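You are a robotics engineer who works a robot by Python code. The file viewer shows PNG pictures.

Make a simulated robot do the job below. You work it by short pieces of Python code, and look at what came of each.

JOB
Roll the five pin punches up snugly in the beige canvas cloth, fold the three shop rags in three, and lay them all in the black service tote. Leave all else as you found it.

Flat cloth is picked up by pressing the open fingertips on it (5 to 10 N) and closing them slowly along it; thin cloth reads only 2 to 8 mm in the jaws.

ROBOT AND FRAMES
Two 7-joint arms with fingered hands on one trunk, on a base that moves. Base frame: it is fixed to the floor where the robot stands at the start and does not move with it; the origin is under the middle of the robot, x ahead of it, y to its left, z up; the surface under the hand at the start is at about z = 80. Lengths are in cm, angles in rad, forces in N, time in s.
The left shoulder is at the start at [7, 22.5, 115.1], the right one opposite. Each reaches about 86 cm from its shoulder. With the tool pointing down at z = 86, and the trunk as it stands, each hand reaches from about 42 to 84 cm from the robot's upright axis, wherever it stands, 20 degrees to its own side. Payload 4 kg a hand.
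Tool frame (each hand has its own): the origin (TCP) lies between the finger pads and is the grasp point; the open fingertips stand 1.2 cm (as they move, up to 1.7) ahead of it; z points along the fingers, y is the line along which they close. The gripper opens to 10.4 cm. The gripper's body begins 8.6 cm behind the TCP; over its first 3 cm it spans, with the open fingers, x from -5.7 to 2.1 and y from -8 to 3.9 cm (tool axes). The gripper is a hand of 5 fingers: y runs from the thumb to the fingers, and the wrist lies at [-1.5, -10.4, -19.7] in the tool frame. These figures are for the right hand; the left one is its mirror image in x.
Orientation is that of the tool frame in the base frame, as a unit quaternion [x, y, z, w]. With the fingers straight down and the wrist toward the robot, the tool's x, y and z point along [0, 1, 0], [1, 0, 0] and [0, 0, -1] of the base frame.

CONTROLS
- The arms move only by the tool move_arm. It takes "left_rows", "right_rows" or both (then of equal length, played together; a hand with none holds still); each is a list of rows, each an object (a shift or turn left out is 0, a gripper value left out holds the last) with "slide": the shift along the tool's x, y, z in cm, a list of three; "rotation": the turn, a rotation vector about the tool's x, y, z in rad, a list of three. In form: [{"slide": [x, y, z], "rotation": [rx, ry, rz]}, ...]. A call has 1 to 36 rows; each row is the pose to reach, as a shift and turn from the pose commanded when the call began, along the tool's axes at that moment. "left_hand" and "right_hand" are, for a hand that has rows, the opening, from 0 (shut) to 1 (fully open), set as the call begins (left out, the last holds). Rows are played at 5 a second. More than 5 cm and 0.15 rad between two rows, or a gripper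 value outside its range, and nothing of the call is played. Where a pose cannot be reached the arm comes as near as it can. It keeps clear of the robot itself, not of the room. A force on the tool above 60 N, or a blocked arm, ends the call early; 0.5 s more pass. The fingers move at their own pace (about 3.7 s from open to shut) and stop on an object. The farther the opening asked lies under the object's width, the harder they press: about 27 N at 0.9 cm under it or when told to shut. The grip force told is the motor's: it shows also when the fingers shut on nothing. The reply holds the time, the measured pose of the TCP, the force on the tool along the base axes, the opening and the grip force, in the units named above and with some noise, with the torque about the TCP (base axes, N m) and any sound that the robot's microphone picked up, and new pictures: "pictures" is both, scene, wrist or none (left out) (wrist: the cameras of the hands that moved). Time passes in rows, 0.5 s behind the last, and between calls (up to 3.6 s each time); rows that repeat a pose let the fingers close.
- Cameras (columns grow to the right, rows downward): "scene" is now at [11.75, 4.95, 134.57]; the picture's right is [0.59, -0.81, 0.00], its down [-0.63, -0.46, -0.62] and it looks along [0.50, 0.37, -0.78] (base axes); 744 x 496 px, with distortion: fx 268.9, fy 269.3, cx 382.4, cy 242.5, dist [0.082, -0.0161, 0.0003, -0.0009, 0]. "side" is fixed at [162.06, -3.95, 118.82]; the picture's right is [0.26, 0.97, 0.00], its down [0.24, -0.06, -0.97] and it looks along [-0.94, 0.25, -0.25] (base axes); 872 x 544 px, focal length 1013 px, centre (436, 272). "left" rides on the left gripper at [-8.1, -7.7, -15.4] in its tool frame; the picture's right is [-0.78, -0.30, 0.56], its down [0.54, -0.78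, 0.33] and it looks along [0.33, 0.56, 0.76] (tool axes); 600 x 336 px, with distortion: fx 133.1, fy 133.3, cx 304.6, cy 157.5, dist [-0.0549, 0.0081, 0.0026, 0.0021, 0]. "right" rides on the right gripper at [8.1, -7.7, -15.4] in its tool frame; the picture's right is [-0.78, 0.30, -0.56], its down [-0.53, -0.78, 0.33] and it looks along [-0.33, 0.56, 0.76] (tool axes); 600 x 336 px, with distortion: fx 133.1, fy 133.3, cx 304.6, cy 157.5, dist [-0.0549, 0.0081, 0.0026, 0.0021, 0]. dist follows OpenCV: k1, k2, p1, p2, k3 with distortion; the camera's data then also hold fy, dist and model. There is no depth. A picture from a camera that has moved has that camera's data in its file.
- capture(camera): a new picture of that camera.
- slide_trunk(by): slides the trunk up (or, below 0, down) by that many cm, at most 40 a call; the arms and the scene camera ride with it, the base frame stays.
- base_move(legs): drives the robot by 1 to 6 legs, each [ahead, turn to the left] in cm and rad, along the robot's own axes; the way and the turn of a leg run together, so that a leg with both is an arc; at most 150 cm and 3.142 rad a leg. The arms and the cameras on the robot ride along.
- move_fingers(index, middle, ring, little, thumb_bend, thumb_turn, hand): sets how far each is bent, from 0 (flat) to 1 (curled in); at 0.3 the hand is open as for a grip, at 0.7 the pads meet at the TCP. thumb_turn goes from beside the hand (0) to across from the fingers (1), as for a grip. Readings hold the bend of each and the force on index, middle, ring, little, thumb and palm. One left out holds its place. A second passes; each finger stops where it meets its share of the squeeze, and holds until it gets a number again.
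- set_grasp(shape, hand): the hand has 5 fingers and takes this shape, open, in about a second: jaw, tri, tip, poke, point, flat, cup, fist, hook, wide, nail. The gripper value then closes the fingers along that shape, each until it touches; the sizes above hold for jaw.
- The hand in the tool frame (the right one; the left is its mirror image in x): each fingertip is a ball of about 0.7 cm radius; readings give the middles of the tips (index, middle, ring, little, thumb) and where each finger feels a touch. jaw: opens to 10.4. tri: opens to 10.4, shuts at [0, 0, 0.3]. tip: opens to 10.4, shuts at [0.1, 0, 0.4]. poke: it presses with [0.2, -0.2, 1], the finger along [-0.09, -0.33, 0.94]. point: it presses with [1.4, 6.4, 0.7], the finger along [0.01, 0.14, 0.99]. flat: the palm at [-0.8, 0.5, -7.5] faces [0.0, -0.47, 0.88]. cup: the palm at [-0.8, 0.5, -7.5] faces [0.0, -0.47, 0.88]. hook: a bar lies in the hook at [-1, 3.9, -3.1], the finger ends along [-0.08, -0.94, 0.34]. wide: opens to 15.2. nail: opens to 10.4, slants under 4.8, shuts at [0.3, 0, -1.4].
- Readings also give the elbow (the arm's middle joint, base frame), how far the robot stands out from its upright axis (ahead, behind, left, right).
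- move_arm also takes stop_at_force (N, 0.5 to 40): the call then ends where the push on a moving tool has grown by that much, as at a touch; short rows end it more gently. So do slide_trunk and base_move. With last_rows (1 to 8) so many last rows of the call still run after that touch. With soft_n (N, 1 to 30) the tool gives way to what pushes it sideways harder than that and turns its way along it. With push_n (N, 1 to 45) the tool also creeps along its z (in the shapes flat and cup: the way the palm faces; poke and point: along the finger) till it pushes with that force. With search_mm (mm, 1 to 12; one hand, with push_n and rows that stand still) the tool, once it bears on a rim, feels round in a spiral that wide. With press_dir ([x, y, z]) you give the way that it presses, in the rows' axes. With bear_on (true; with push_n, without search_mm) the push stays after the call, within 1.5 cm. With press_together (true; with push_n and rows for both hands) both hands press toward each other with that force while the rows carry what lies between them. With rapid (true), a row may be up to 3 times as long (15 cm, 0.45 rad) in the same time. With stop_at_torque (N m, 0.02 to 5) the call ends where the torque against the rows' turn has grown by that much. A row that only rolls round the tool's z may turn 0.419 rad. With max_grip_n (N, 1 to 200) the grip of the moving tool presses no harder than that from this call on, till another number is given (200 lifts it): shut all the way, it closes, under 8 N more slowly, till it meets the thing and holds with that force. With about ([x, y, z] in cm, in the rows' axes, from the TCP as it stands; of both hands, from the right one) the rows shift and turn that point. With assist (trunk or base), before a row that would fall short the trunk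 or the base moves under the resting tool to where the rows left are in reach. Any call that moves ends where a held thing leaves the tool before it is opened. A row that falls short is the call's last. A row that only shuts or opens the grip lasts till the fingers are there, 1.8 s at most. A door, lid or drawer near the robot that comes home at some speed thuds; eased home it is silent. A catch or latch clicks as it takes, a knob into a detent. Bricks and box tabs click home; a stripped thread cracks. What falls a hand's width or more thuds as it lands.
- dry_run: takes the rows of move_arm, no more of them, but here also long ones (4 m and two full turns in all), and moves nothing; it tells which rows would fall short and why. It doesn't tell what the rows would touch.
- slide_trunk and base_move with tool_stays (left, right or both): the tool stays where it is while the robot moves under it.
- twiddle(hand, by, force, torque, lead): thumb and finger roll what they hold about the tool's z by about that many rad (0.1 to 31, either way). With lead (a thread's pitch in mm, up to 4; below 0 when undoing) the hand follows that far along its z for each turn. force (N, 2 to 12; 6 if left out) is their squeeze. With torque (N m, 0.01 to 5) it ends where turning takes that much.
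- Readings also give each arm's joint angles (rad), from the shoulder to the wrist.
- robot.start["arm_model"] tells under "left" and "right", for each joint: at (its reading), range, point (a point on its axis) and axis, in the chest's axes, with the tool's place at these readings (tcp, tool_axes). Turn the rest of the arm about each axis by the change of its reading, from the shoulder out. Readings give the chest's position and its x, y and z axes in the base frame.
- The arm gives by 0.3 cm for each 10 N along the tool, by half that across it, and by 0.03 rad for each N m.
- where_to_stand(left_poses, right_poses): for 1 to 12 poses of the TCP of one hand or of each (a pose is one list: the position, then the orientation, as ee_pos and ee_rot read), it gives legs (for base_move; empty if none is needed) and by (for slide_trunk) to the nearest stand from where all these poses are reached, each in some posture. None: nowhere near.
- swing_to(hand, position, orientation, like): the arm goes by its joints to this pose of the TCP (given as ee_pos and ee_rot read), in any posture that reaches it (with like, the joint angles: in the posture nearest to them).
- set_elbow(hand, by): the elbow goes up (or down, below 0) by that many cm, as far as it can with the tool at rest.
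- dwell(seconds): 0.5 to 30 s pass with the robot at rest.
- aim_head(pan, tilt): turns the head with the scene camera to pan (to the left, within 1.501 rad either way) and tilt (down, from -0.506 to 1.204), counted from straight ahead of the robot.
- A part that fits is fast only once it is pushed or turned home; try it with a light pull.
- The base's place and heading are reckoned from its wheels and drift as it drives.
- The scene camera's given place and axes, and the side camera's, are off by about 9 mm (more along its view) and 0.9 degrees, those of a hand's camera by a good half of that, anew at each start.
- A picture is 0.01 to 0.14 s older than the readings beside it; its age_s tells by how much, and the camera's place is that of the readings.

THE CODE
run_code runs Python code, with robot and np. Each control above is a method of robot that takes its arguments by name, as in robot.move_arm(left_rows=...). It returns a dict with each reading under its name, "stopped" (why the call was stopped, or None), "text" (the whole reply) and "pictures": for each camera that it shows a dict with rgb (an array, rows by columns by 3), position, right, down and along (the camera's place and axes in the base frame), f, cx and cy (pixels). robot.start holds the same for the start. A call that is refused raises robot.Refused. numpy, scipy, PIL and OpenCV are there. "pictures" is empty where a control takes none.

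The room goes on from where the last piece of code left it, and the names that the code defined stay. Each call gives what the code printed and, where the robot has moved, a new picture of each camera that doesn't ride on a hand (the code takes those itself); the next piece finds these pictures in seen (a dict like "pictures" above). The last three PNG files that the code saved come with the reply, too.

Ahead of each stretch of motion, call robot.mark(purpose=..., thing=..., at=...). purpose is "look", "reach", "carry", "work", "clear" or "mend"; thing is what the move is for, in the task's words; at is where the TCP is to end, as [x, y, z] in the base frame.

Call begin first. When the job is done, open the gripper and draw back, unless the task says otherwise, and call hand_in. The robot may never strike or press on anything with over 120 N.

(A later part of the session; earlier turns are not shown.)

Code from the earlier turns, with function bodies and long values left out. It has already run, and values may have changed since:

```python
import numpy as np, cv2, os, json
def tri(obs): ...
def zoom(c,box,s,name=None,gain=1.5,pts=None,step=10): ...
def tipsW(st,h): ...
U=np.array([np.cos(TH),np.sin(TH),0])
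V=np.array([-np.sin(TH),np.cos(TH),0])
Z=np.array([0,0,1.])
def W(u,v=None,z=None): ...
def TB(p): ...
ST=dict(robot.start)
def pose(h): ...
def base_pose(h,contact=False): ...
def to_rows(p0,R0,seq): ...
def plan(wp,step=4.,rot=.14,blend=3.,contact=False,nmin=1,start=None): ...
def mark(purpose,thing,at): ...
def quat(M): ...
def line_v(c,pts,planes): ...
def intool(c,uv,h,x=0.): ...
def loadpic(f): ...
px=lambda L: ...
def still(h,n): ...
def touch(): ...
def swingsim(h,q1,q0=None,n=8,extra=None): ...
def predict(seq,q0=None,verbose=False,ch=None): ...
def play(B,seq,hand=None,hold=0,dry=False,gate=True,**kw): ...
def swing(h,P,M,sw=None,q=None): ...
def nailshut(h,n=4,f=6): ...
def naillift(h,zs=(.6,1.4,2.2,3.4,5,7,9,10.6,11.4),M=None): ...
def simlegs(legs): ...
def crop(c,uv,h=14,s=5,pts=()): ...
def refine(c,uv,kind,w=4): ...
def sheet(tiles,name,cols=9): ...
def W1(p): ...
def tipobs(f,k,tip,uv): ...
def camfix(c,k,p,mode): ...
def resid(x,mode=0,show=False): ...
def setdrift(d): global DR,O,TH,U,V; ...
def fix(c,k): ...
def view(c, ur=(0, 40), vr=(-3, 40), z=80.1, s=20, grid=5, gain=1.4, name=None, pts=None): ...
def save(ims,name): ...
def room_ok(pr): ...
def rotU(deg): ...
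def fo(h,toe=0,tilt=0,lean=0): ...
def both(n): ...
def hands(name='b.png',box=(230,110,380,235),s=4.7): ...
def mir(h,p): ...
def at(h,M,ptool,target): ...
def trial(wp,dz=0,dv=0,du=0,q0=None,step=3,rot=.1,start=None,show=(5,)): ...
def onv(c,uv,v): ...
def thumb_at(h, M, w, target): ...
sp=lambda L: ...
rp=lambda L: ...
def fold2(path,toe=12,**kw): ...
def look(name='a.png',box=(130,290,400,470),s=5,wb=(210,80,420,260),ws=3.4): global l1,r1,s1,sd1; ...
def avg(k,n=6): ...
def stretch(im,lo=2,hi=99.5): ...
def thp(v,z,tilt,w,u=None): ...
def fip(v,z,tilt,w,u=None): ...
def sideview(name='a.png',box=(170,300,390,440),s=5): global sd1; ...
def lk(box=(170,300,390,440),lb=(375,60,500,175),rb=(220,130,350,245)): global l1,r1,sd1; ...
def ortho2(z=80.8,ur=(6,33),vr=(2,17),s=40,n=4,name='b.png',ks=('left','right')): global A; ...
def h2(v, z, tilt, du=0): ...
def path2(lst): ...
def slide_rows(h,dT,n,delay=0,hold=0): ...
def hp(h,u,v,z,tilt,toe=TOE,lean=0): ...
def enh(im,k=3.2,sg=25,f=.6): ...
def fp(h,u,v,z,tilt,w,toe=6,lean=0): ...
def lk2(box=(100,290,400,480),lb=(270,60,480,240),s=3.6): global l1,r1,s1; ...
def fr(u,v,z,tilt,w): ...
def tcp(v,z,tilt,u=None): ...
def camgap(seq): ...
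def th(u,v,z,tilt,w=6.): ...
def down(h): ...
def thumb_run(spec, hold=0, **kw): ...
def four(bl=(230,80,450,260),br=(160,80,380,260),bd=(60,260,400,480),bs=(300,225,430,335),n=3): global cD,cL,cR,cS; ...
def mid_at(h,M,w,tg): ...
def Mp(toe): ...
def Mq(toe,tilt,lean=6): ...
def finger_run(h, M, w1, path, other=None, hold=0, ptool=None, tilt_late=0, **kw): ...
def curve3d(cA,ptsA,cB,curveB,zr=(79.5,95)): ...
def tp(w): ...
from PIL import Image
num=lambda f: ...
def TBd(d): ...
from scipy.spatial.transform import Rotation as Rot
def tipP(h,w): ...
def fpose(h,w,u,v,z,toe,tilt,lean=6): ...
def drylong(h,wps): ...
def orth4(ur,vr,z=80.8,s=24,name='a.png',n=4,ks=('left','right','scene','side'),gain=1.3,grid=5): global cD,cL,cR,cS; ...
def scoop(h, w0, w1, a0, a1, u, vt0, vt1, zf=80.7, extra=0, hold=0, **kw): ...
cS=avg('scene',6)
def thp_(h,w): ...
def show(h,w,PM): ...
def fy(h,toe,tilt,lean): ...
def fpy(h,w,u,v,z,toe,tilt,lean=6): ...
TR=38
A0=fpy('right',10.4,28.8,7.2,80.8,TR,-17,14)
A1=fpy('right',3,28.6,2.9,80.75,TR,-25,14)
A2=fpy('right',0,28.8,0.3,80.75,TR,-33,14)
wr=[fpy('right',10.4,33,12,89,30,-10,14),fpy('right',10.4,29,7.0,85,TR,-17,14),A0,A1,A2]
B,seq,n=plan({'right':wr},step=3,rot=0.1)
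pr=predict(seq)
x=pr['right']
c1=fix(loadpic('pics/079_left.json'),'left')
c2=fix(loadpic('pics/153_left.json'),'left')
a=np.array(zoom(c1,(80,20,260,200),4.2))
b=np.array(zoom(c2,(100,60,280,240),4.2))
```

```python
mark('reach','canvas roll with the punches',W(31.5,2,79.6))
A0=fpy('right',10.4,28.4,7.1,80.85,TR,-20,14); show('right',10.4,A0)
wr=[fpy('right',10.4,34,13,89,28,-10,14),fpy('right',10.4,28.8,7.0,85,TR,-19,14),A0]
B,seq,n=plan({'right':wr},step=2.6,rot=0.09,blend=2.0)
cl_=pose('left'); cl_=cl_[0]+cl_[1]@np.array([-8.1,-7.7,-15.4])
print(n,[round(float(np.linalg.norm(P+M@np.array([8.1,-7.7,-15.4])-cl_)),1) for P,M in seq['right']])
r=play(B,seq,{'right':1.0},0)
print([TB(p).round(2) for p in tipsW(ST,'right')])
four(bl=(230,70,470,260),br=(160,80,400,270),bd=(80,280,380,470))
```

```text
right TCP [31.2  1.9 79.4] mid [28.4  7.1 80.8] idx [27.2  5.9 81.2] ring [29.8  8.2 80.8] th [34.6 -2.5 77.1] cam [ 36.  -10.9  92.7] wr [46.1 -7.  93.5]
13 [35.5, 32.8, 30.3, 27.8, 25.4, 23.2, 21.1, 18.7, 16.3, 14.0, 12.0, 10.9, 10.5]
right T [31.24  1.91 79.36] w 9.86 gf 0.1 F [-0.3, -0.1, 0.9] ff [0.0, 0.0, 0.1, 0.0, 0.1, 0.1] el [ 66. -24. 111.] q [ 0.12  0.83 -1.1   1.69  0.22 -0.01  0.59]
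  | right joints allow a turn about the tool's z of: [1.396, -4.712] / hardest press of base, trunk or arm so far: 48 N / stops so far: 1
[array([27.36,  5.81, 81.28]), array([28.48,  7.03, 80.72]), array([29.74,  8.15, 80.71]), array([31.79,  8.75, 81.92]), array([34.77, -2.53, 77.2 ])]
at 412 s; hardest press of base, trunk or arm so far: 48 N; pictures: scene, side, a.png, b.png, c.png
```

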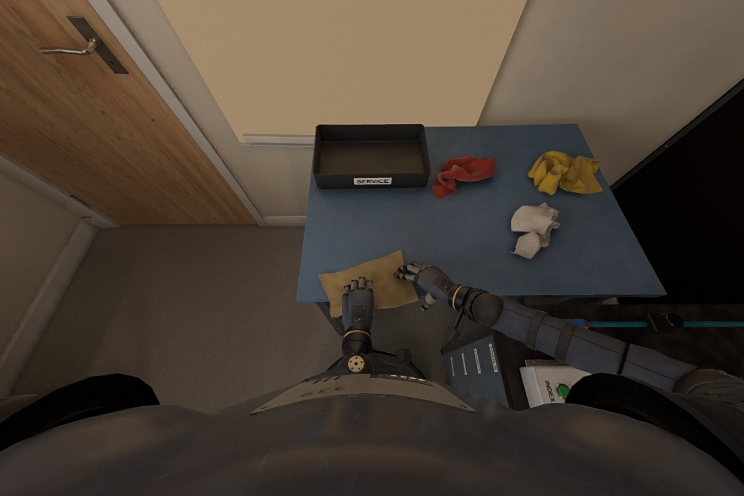

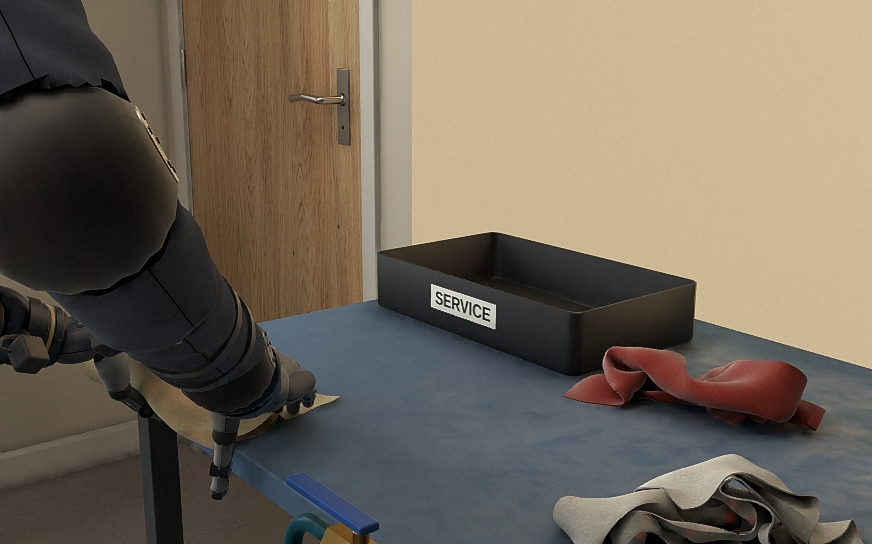

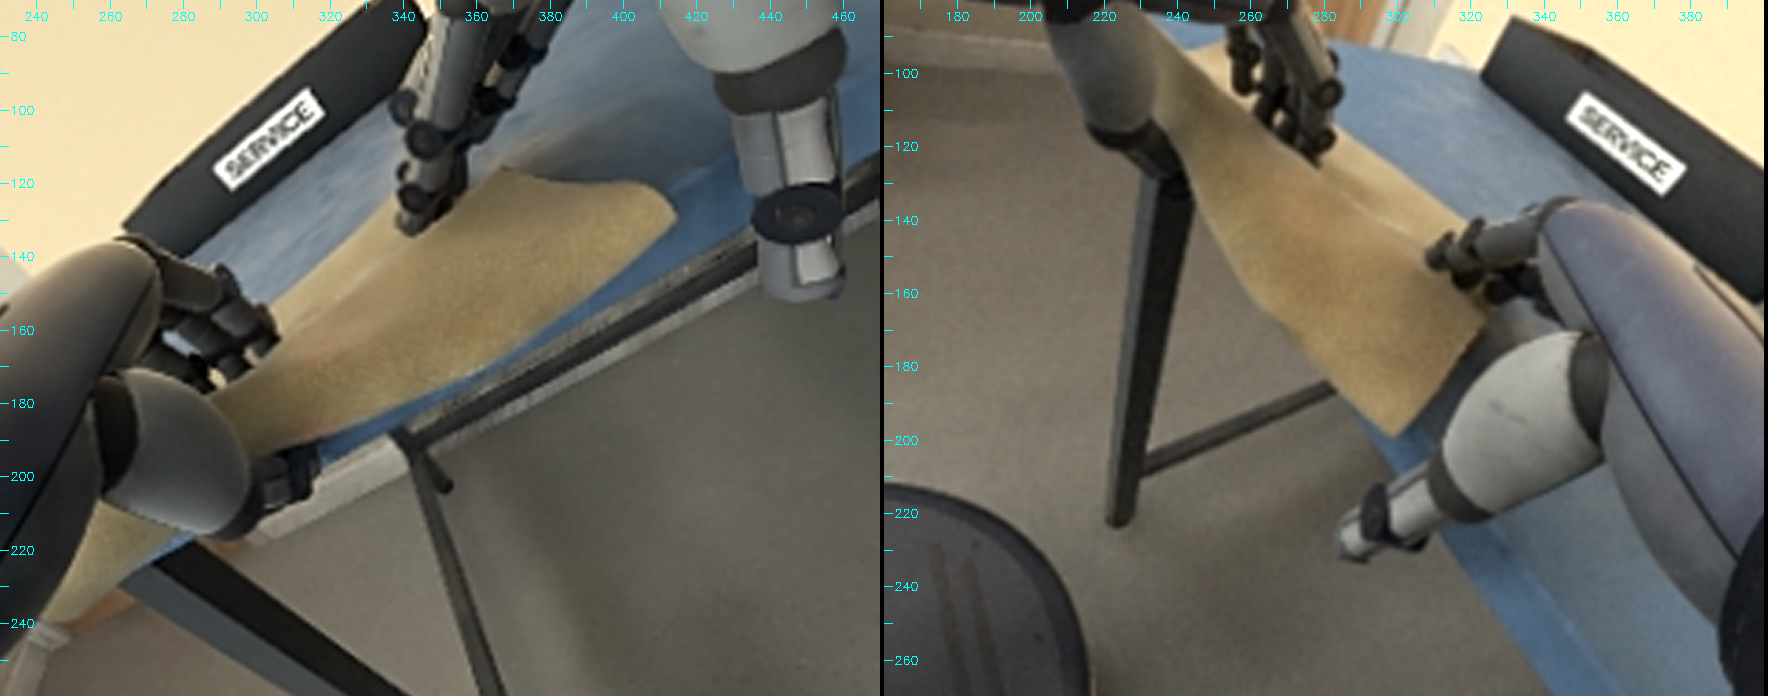

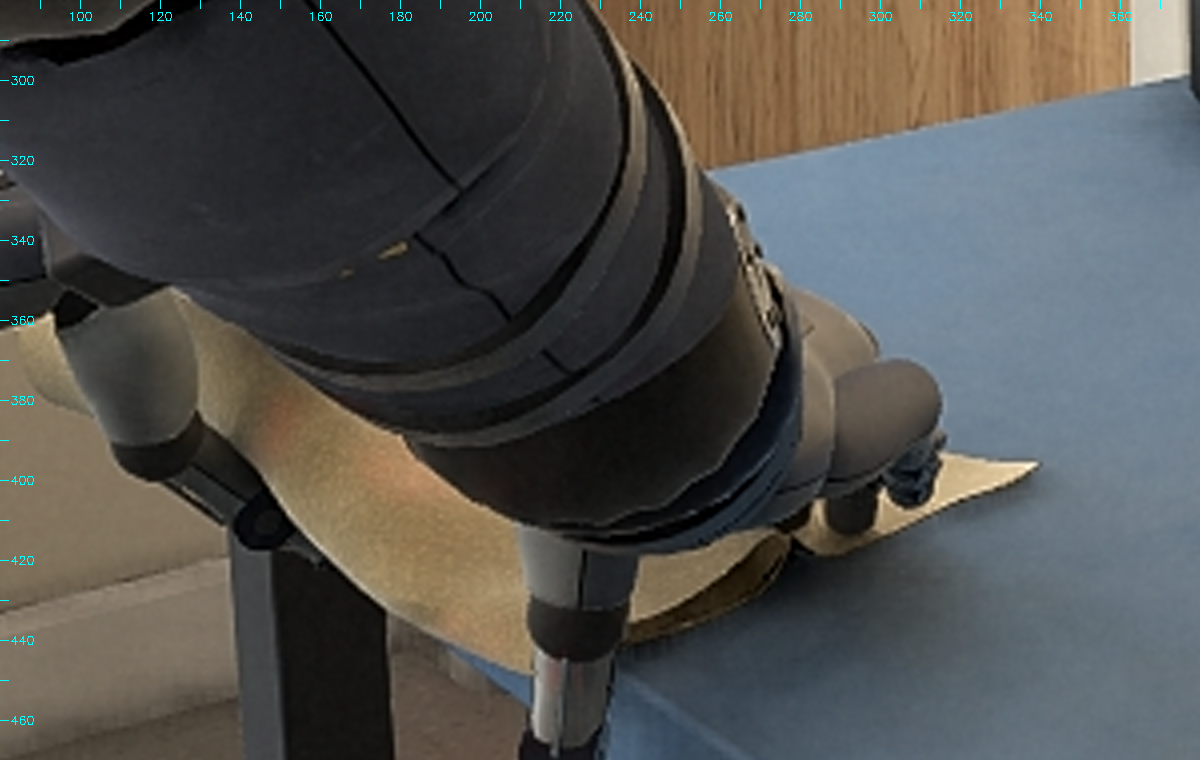

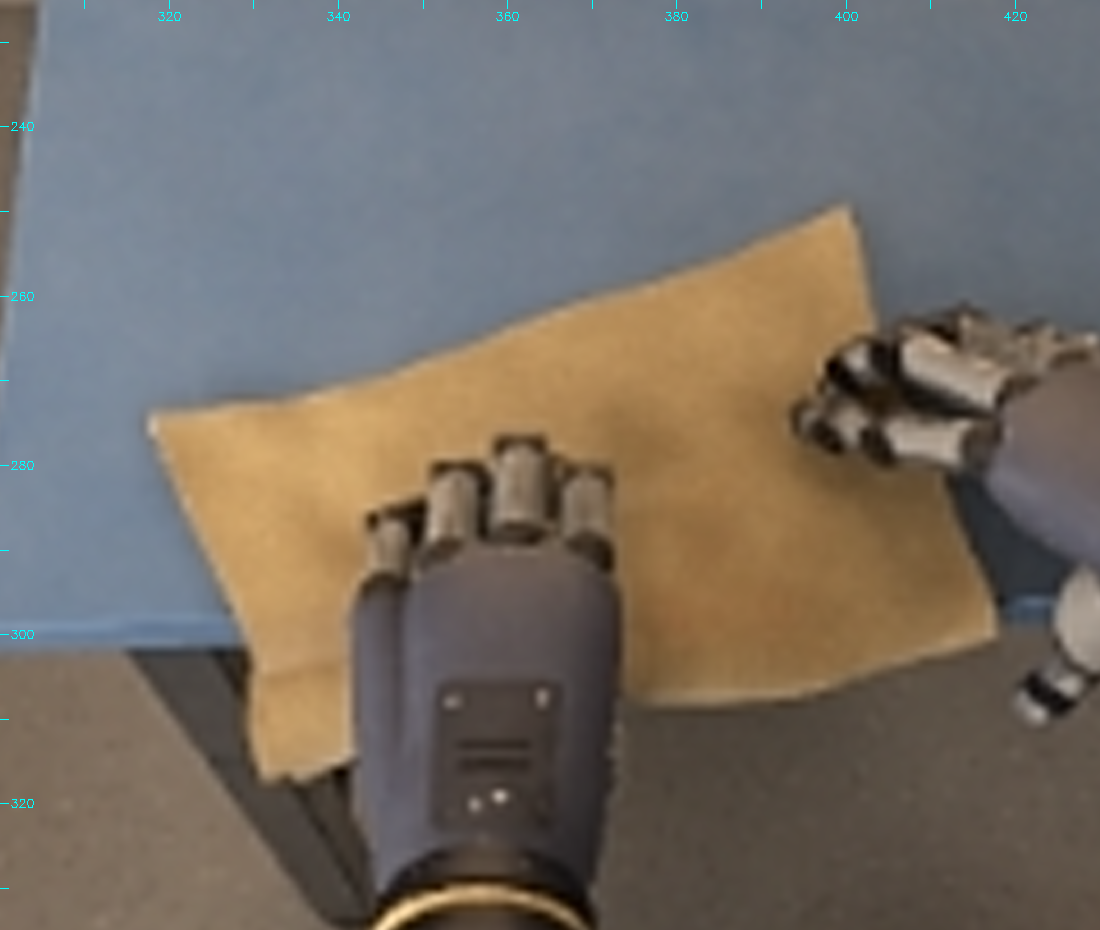

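```python
def scoop_seq(h,w0,w1,a0,a1,u0,u1,vt0,vt1,zf=80.72,na=None,n=None,verbose=True):
    n=n or int(np.ceil(abs(w0-w1)/0.56)); seq=[]
    for k in range(1,n+1):
        w=max(w1,w0-0.56*k); f=k/n; g=min(1,k/na) if na else f
        a=np.array(a0)*(1-g)+np.array(a1)*g; vt=vt0*(1-g)+vt1*g; u=u0*(1-f)+u1*f
        M=fy(h,*a); d=TBd(M@(tipP(h,w)-thp_(h,w)))
        P,_=fpy(h,w,u,vt+d[1],zf,*a); seq.append((P,M))
        if verbose and (k%2==0 or k==n): print(h,round(w,2),a.round(1),'f',round(u,1),round(vt+d[1],2),'th',TB(P+M@thp_(h,w)).round(2))
    return seq
sq=scoop_seq('right',10.0,3.2,(TR,-20,14),(TR,-33,12),28.4,27.5,-2.5,-1.4,na=6,zf=80.75)
print([round(float(np.linalg.norm(P+M@np.array([8.1,-7.7,-15.4])-cl_)),1) for P,M in sq])
r=play({'right':base_pose('right',True)},{'right':sq},{'right':3.2/10.4},1)
print([TB(p).round(2) for p in tipsW(ST,'right')],ST['right_fingertips'])
four(bl=(230,70,470,260),br=(160,70,400,260),bd=(80,280,380,470))
```

```text
right 8.88 [ 38.  -24.3  13.3] f 28.3 6.1 th [33.37 -2.13 76.79]
right 7.76 [ 38.  -28.7  12.7] f 28.1 5.43 th [32.42 -1.77 76.6 ]
right 6.64 [ 38 -33  12] f 28.0 4.79 th [31.49 -1.4  76.58]
right 5.52 [ 38 -33  12] f 27.8 4.05 th [30.77 -1.4  77.19]
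right 4.4 [ 38 -33  12] f 27.7 3.31 th [30.05 -1.4  77.8 ]
right 3.28 [ 38 -33  12] f 27.6 2.57 th [29.34 -1.4  78.41]
right 3.2 [ 38 -33  12] f 27.5 2.52 th [29.23 -1.4  78.46]
[10.0, 9.6, 9.4, 9.1, 9.0, 8.9, 8.7, 8.4, 8.2, 8.0, 7.8, 7.6, 7.6]
right T [28.21  0.16 80.14] w 2.44 gf 1.7 F [0.1, 3.0, 1.2] ff [0.0, 0.1, 0.1, 0.1, 0.0, 0.0] el [ 62. -30. 108.] q [-0.16  0.68 -0.84  1.65  0.11  0.2   0.4 ]
  | right joints allow a turn about the tool's z of: [1.047, -4.363] / hardest press of base, trunk or arm so far: 48 N / stops so far: 1
[array([26.69,  0.99, 80.86]), array([27.87,  2.29, 80.77]), array([28.75,  3.85, 81.02]), array([31.1 ,  3.88, 81.26]), array([29.04, -0.82, 79.14])] [[0.62, 1.72, 0.4], [-1.12, 1.92, 0.28], [-2.78, 2.63, 0.11], [-4.41, 1.57, -1.23], [-0.07, -1.62, 0.12]]
at 416 s; hardest press of base, trunk or arm so far: 48 N; pictures: scene, side, a.png, b.png, c.png
```

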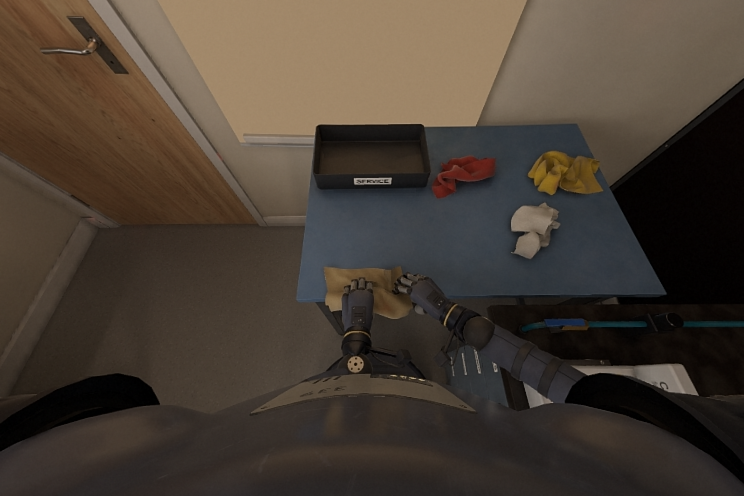

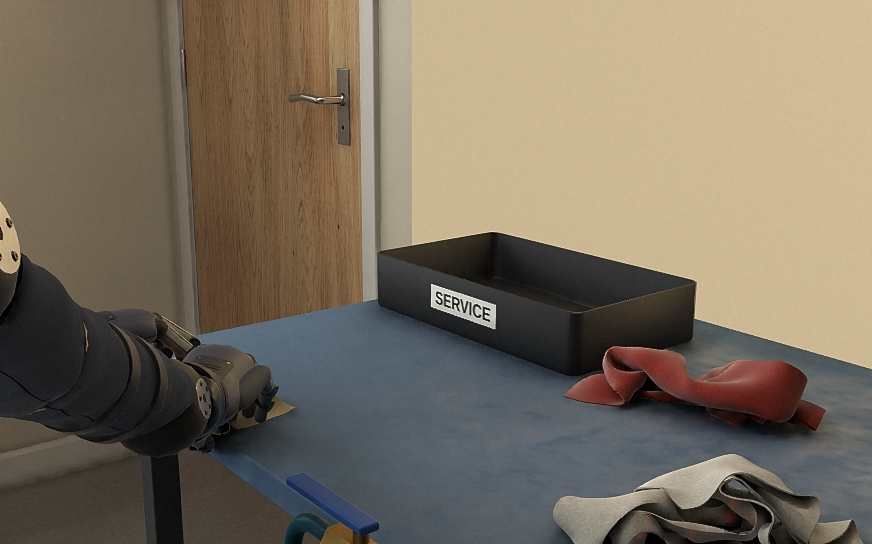

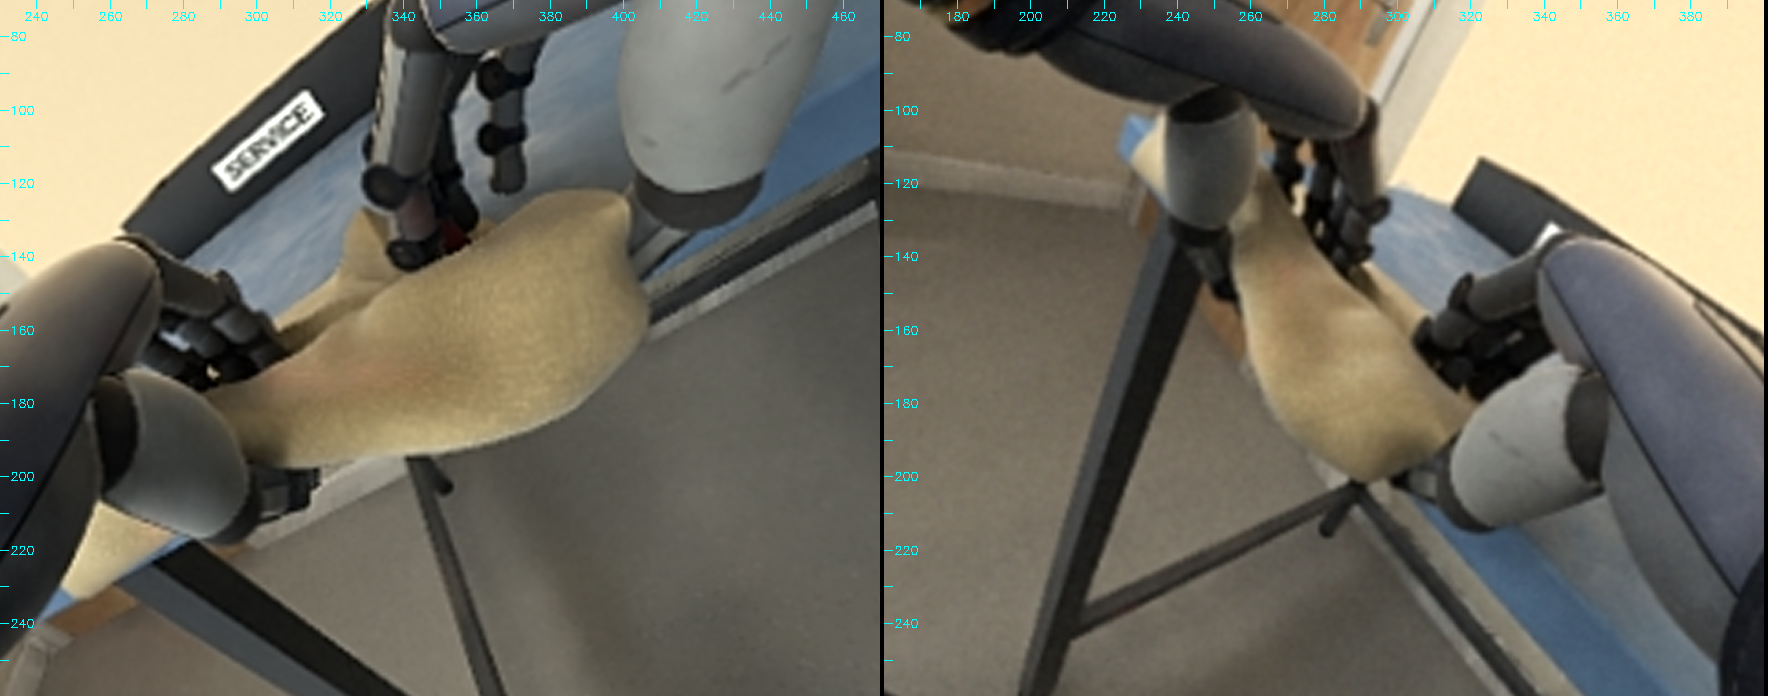

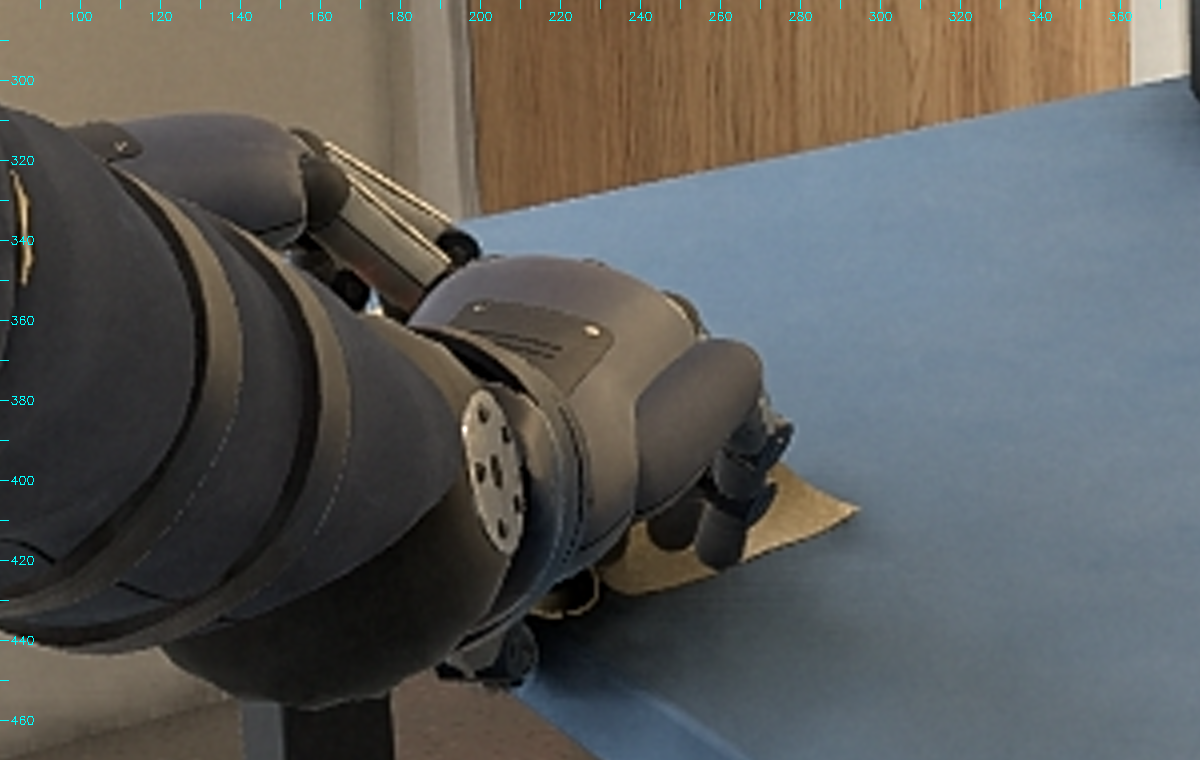

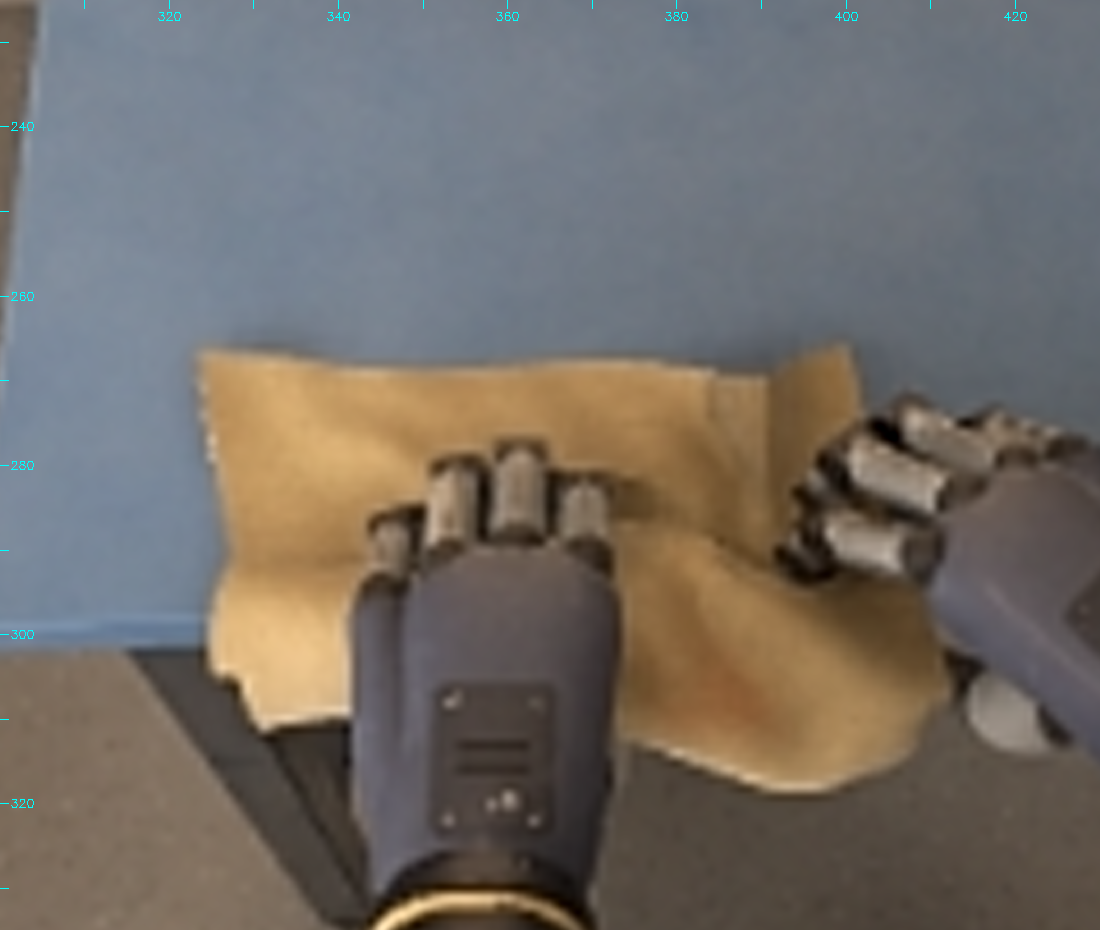

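```python
cL=avg('left',6); cR=avg('right',6); cD=avg('side',6); cS=avg('scene',6)
a=np.array(zoom(cL,(230,100,440,260),4.3,gain=1.7)); b=np.array(zoom(cR,(200,80,360,240),4.3,gain=1.7))
Image.fromarray(np.hstack([a[:min(len(a),len(b))],b[:min(len(a),len(b))]])).save('a.png')
view(cS,ur=(2,38),vr=(-9,12),z=80.8,s=36,name='b.png',gain=1.7)
def t3(*obs):
    X=tri(list(obs)); return TB(X[0] if isinstance(X,tuple) else X).round(1)
print(t3((cL,(385,184)),(cR,(274,193)),(cS,(394,318))))
print([TB(p).round(2) for p in tipsW(ST,'left')],ST['left_fingertips'],ST['left_finger_force'],ST['left_gripper_width'])
```

```text
[27.  -4.8 78.8]
[array([19.48,  2.64, 80.87]), array([17.71,  2.59, 80.81]), array([16.05,  2.65, 81.23]), array([14.51,  1.78, 82.09]), array([18.55, -1.26, 78.73])] [[-0.67, 2.39, 0.4], [1.1, 2.28, 0.39], [2.76, 2.51, 0.03], [4.27, 2.16, -1.18], [0.17, -2.08, 0.25]] 2.4 2.99
at 416 s; hardest press of base, trunk or arm so far: 48 N; pictures: a.png, b.png
```

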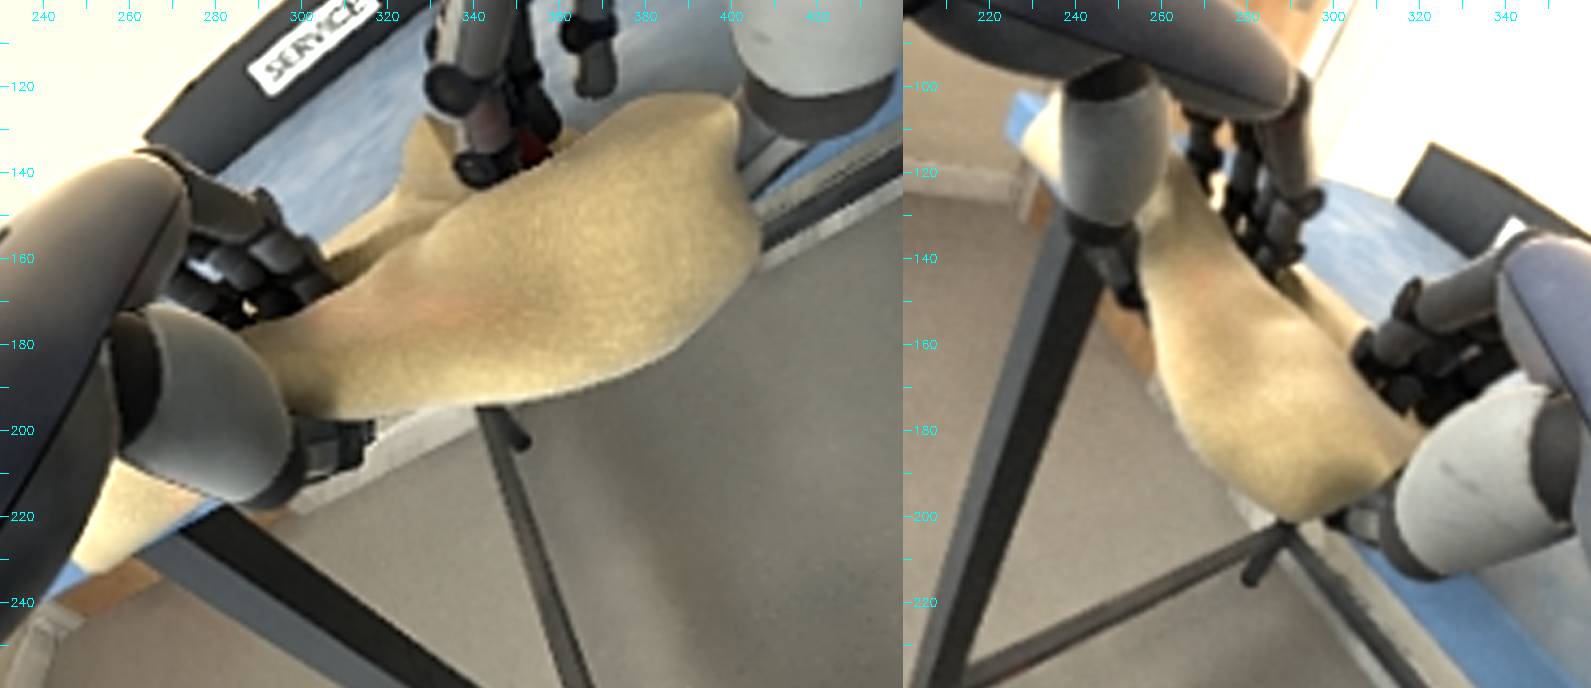

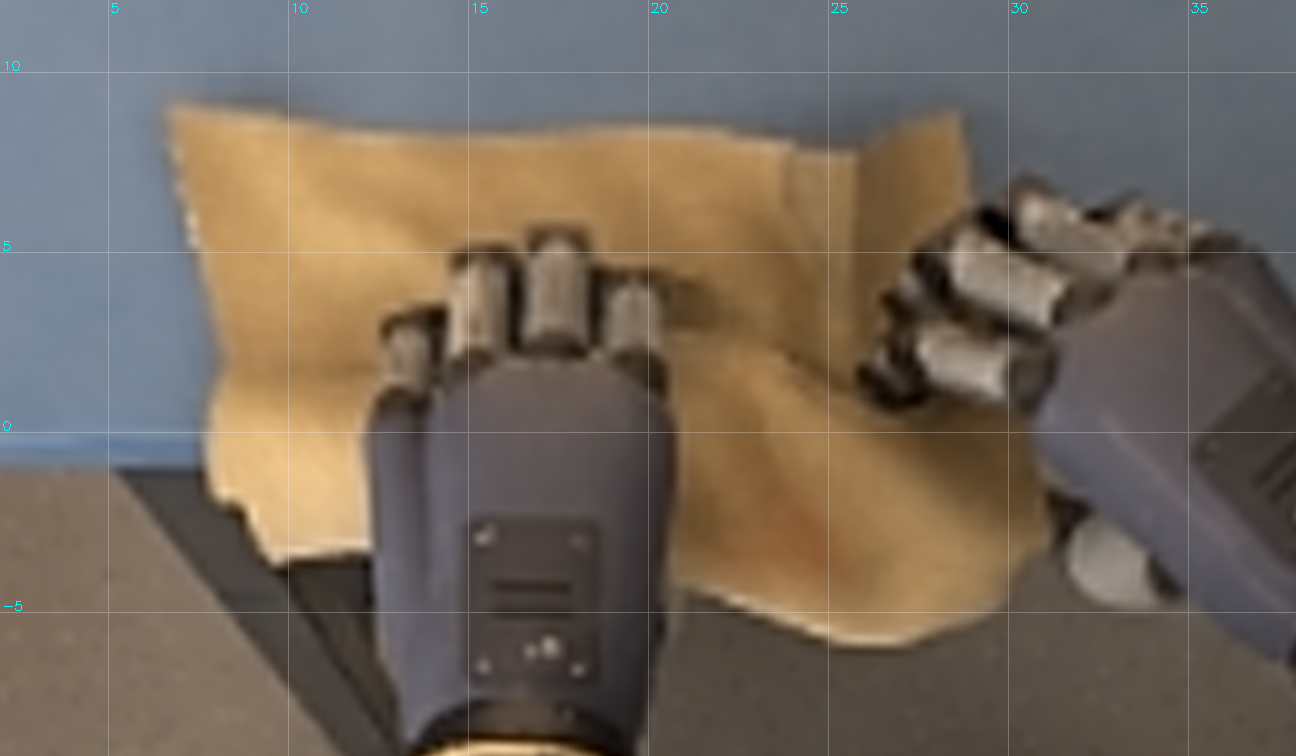

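```python
sl=scoop_seq('left',3.0,0.0,(1,-30,1),(1,-28,2),17.75,17.75,-1.35,-1.1,zf=80.72)
sr=scoop_seq('right',3.2,0.0,(TR,-33,12),(TR,-27,13),27.5,27.6,-1.4,-1.0,zf=80.8)
print(camgap({'left':sl,'right':sr}))
r=play({h:base_pose(h,True) for h in ('left','right')},{'left':sl,'right':sr},{'left':0.0,'right':0.0},4,max_grip_n=20)
for h in ('left','right'): print([TB(p).round(2) for p in tipsW(ST,h)],ST[h+'_fingertips'])
four(bl=(230,70,470,260),br=(160,70,400,260),bd=(80,280,380,470))
```

```text
left 1.88 [  1.  -29.3   1.3] f 17.8 1.79 th [18.79 -1.27 79.17]
left 0.76 [  1.  -28.7   1.7] f 17.8 0.91 th [18.81 -1.18 79.75]
left 0.0 [  1. -28.   2.] f 17.8 0.34 th [18.82 -1.1  80.13]
right 2.08 [ 38.  -31.   12.3] f 27.5 1.96 th [28.72 -1.27 79.23]
right 0.96 [ 38.  -29.   12.7] f 27.6 1.36 th [28.18 -1.13 79.9 ]
right 0.0 [ 38. -27.  13.] f 27.6 0.85 th [27.71 -1.   80.42]
[7.547 7.398 7.254 7.114 6.979 6.902]
left T [18.79 -0.58 80.7 ] w 1.97 gf 17.2 F [0.4, -5.2, -2.0] ff [0.0, 0.1, 0.0, 0.1, 0.9, 0.0] el [ -9. -33. 103.] q [-0.29  0.26 -0.98  1.69 -1.31 -0.96  1.61]
right T [27.42 -0.48 80.95] w 0.87 gf 19.1 F [0.9, 4.3, -0.5] ff [0.0, 0.0, 0.0, 0.1, 0.0, 0.0] el [ 63. -29. 108.] q [-0.12  0.72 -0.89  1.75  0.14  0.03  0.44]
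  | left joints allow a turn about the tool's z of: [4.189, -0.873] / right joints allow a turn about the tool's z of: [1.047, -4.538] / hardest press of base, trunk or arm so far: 48 N / stops so far: 1
[array([19.36,  1.06, 81.27]), array([17.71,  1.18, 81.13]), array([15.96,  1.28, 81.47]), array([14.58,  0.42, 82.36]), array([18.77, -1.25, 80.21])] [[-0.54, 1.72, 0.29], [1.12, 1.74, 0.4], [2.86, 1.97, 0.08], [4.18, 1.61, -1.17], [0.01, -0.82, 0.12]]
[array([26.17, -0.1 , 81.19]), array([27.6 ,  0.86, 81.  ]), array([28.38,  2.5 , 81.22]), array([30.54,  2.73, 81.58]), array([27.53, -0.9 , 80.74])] [[0.68, 1.06, 0.44], [-1.02, 0.87, 0.16], [-2.64, 1.71, -0.03], [-4.25, 0.86, -1.27], [0.16, -0.45, 0.04]]
at 420 s; hardest press of base, trunk or arm so far: 48 N; pictures: scene, side, a.png, b.png, c.png
```

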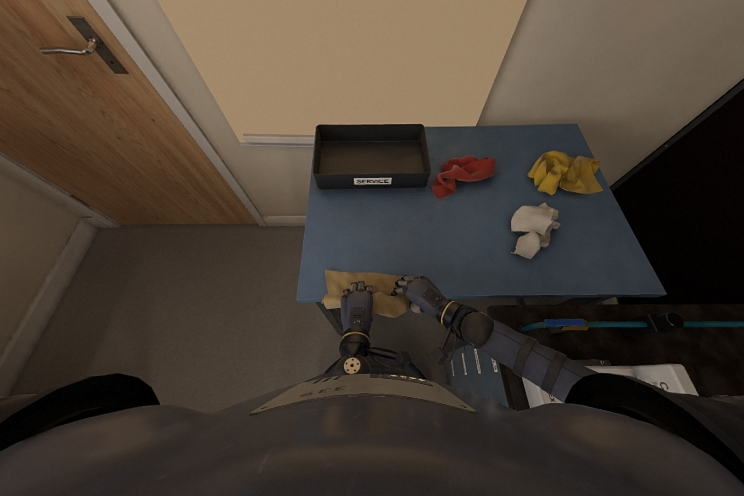

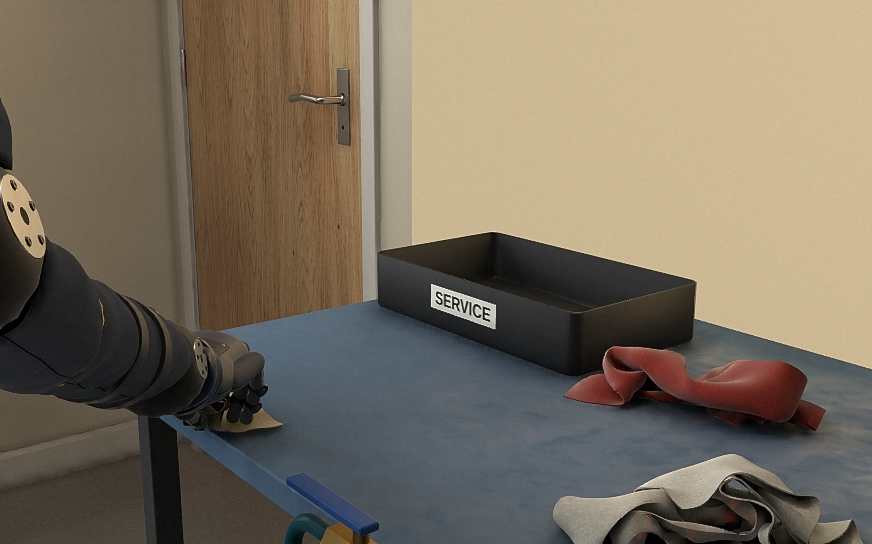

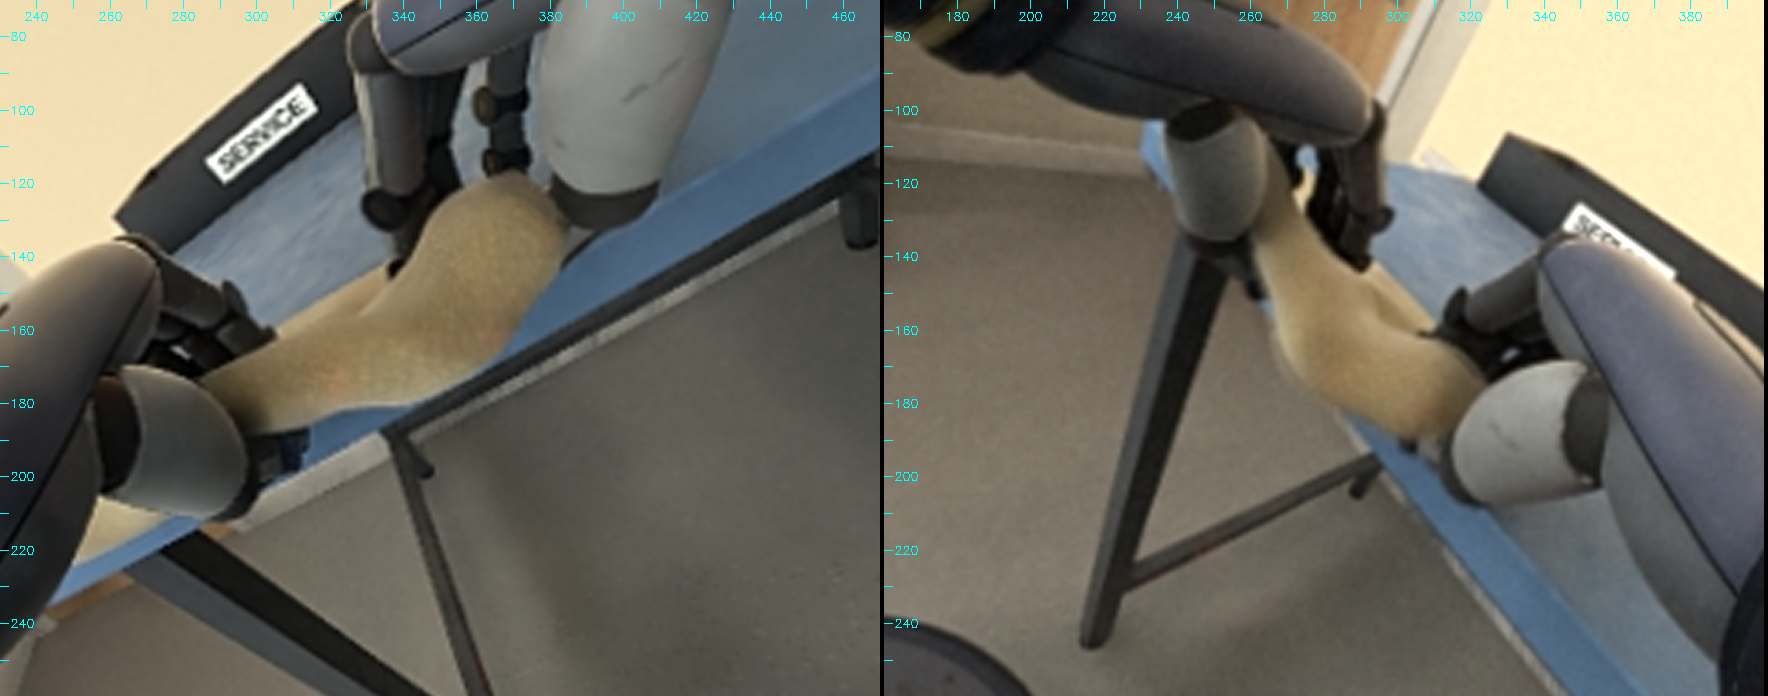

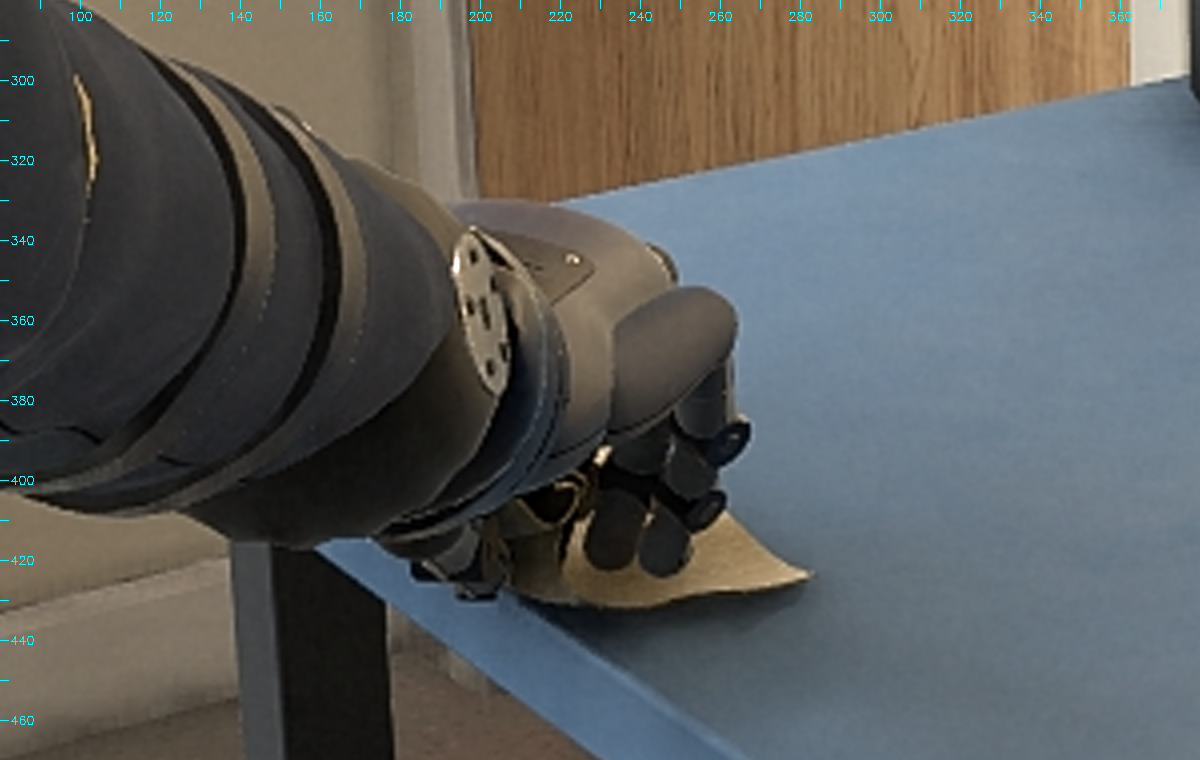

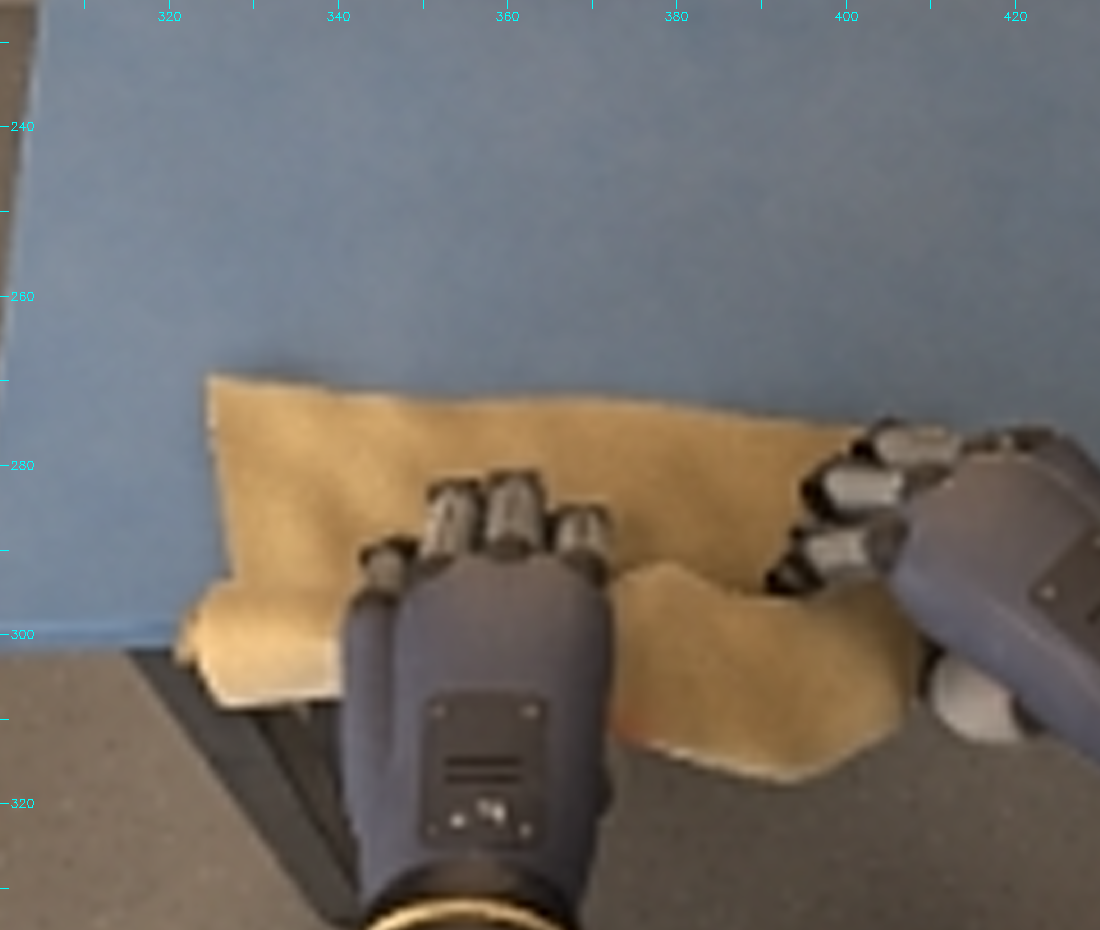

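```python
G0={h:base_pose(h,True) for h in ('left','right')}
C0g=W(18.8,-0.5,80.8)
def rigid(du,dv,dz,rx=0,rz=0,ry=0,G=None,C=None):
    G=G or G0; C=C0g if C is None else C
    R_=Rot.from_rotvec(Z*np.radians(rz)).as_matrix()@Rot.from_rotvec(V*np.radians(ry)).as_matrix()@Rot.from_rotvec(U*np.radians(rx)).as_matrix()
    return {h:(C+du*U+dv*V+dz*Z+R_@(G[h][0]-C),R_@G[h][1]) for h in G}
def rpath(lst,n,G=None,C=None):
    lst=np.array(lst,float); from scipy.interpolate import PchipInterpolator as PI
    d=np.r_[0,np.cumsum(np.linalg.norm(np.diff(lst[:,:3],axis=0),axis=1)+0.15*np.abs(np.diff(lst[:,3:],axis=0)).sum(1))]
    f=PI(d/d[-1],lst); t=np.arange(1,n+1)/n; t=0.5*t+0.5*(0.5-0.5*np.cos(np.pi*t))
    S_=[rigid(*f(x),G=G,C=C) for x in t]
    return {h:[s[h] for s in S_] for h in S_[0]}
print(TBd(rigid(0,0,0,-15)['left'][1][:,2]))
mark('carry','canvas roll with the punches',W(18.8,6,87))
sq=rpath([(0,0,0,0),(0,0.3,1.3,-2),(0,2.5,4,-9),(0,6,6.5,-16)],9)
r=play(G0,sq,None,0)
for h in ('left','right'): print([TB(p).round(2) for p in tipsW(ST,h)],ST[h+'_fingertips'])
four(bl=(210,70,450,260),br=(160,70,400,260),bd=(100,230,400,450))
```

```text
[ 0.04   0.223 -0.974]
left T [18.79  5.44 87.28] w 1.33 gf 19.9 F [-0.9, -4.8, -4.6] ff [0.1, 0.0, 0.0, 0.1, 2.0, 0.0] el [ -8. -28. 102.] q [-0.13  0.21 -0.84  1.96 -0.62 -1.17  0.98]
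right T [27.38  5.59 87.46] w 0.0 gf 20.5 F [0.8, 3.2, -1.3] ff [0.0, 0.0, 0.0, 0.0, 0.0, 0.1] el [ 67. -17. 114.] q [ 0.44  0.87 -1.27  1.88  0.61 -0.26  0.59]
  | left joints allow a turn about the tool's z of: [5.411, -0.698] / right joints allow a turn about the tool's z of: [2.094, -5.061] / hardest press of base, trunk or arm so far: 48 N / stops so far: 1
[array([19.44,  6.86, 87.27]), array([17.73,  7.03, 87.16]), array([16.09,  7.2 , 87.67]), array([14.56,  6.64, 88.53]), array([18.92,  4.7 , 86.88])] [[-0.62, 1.4, 0.33], [1.1, 1.52, 0.4], [2.72, 1.77, -0.14], [4.2, 1.38, -1.16], [-0.13, -0.8, 0.25]]
[array([26.02,  5.95, 87.62]), array([27.85,  6.58, 86.93]), array([28.79,  7.96, 86.78]), array([30.71,  8.49, 87.01]), array([27.28,  5.35, 87.41])] [[0.81, 1.07, 0.46], [-1.12, 0.41, 0.23], [-2.67, 0.97, -0.12], [-4.25, 0.4, -1.2], [0.2, -0.15, 0.1]]
at 424 s; hardest press of base, trunk or arm so far: 48 N; pictures: scene, side, a.png, b.png, c.png
```

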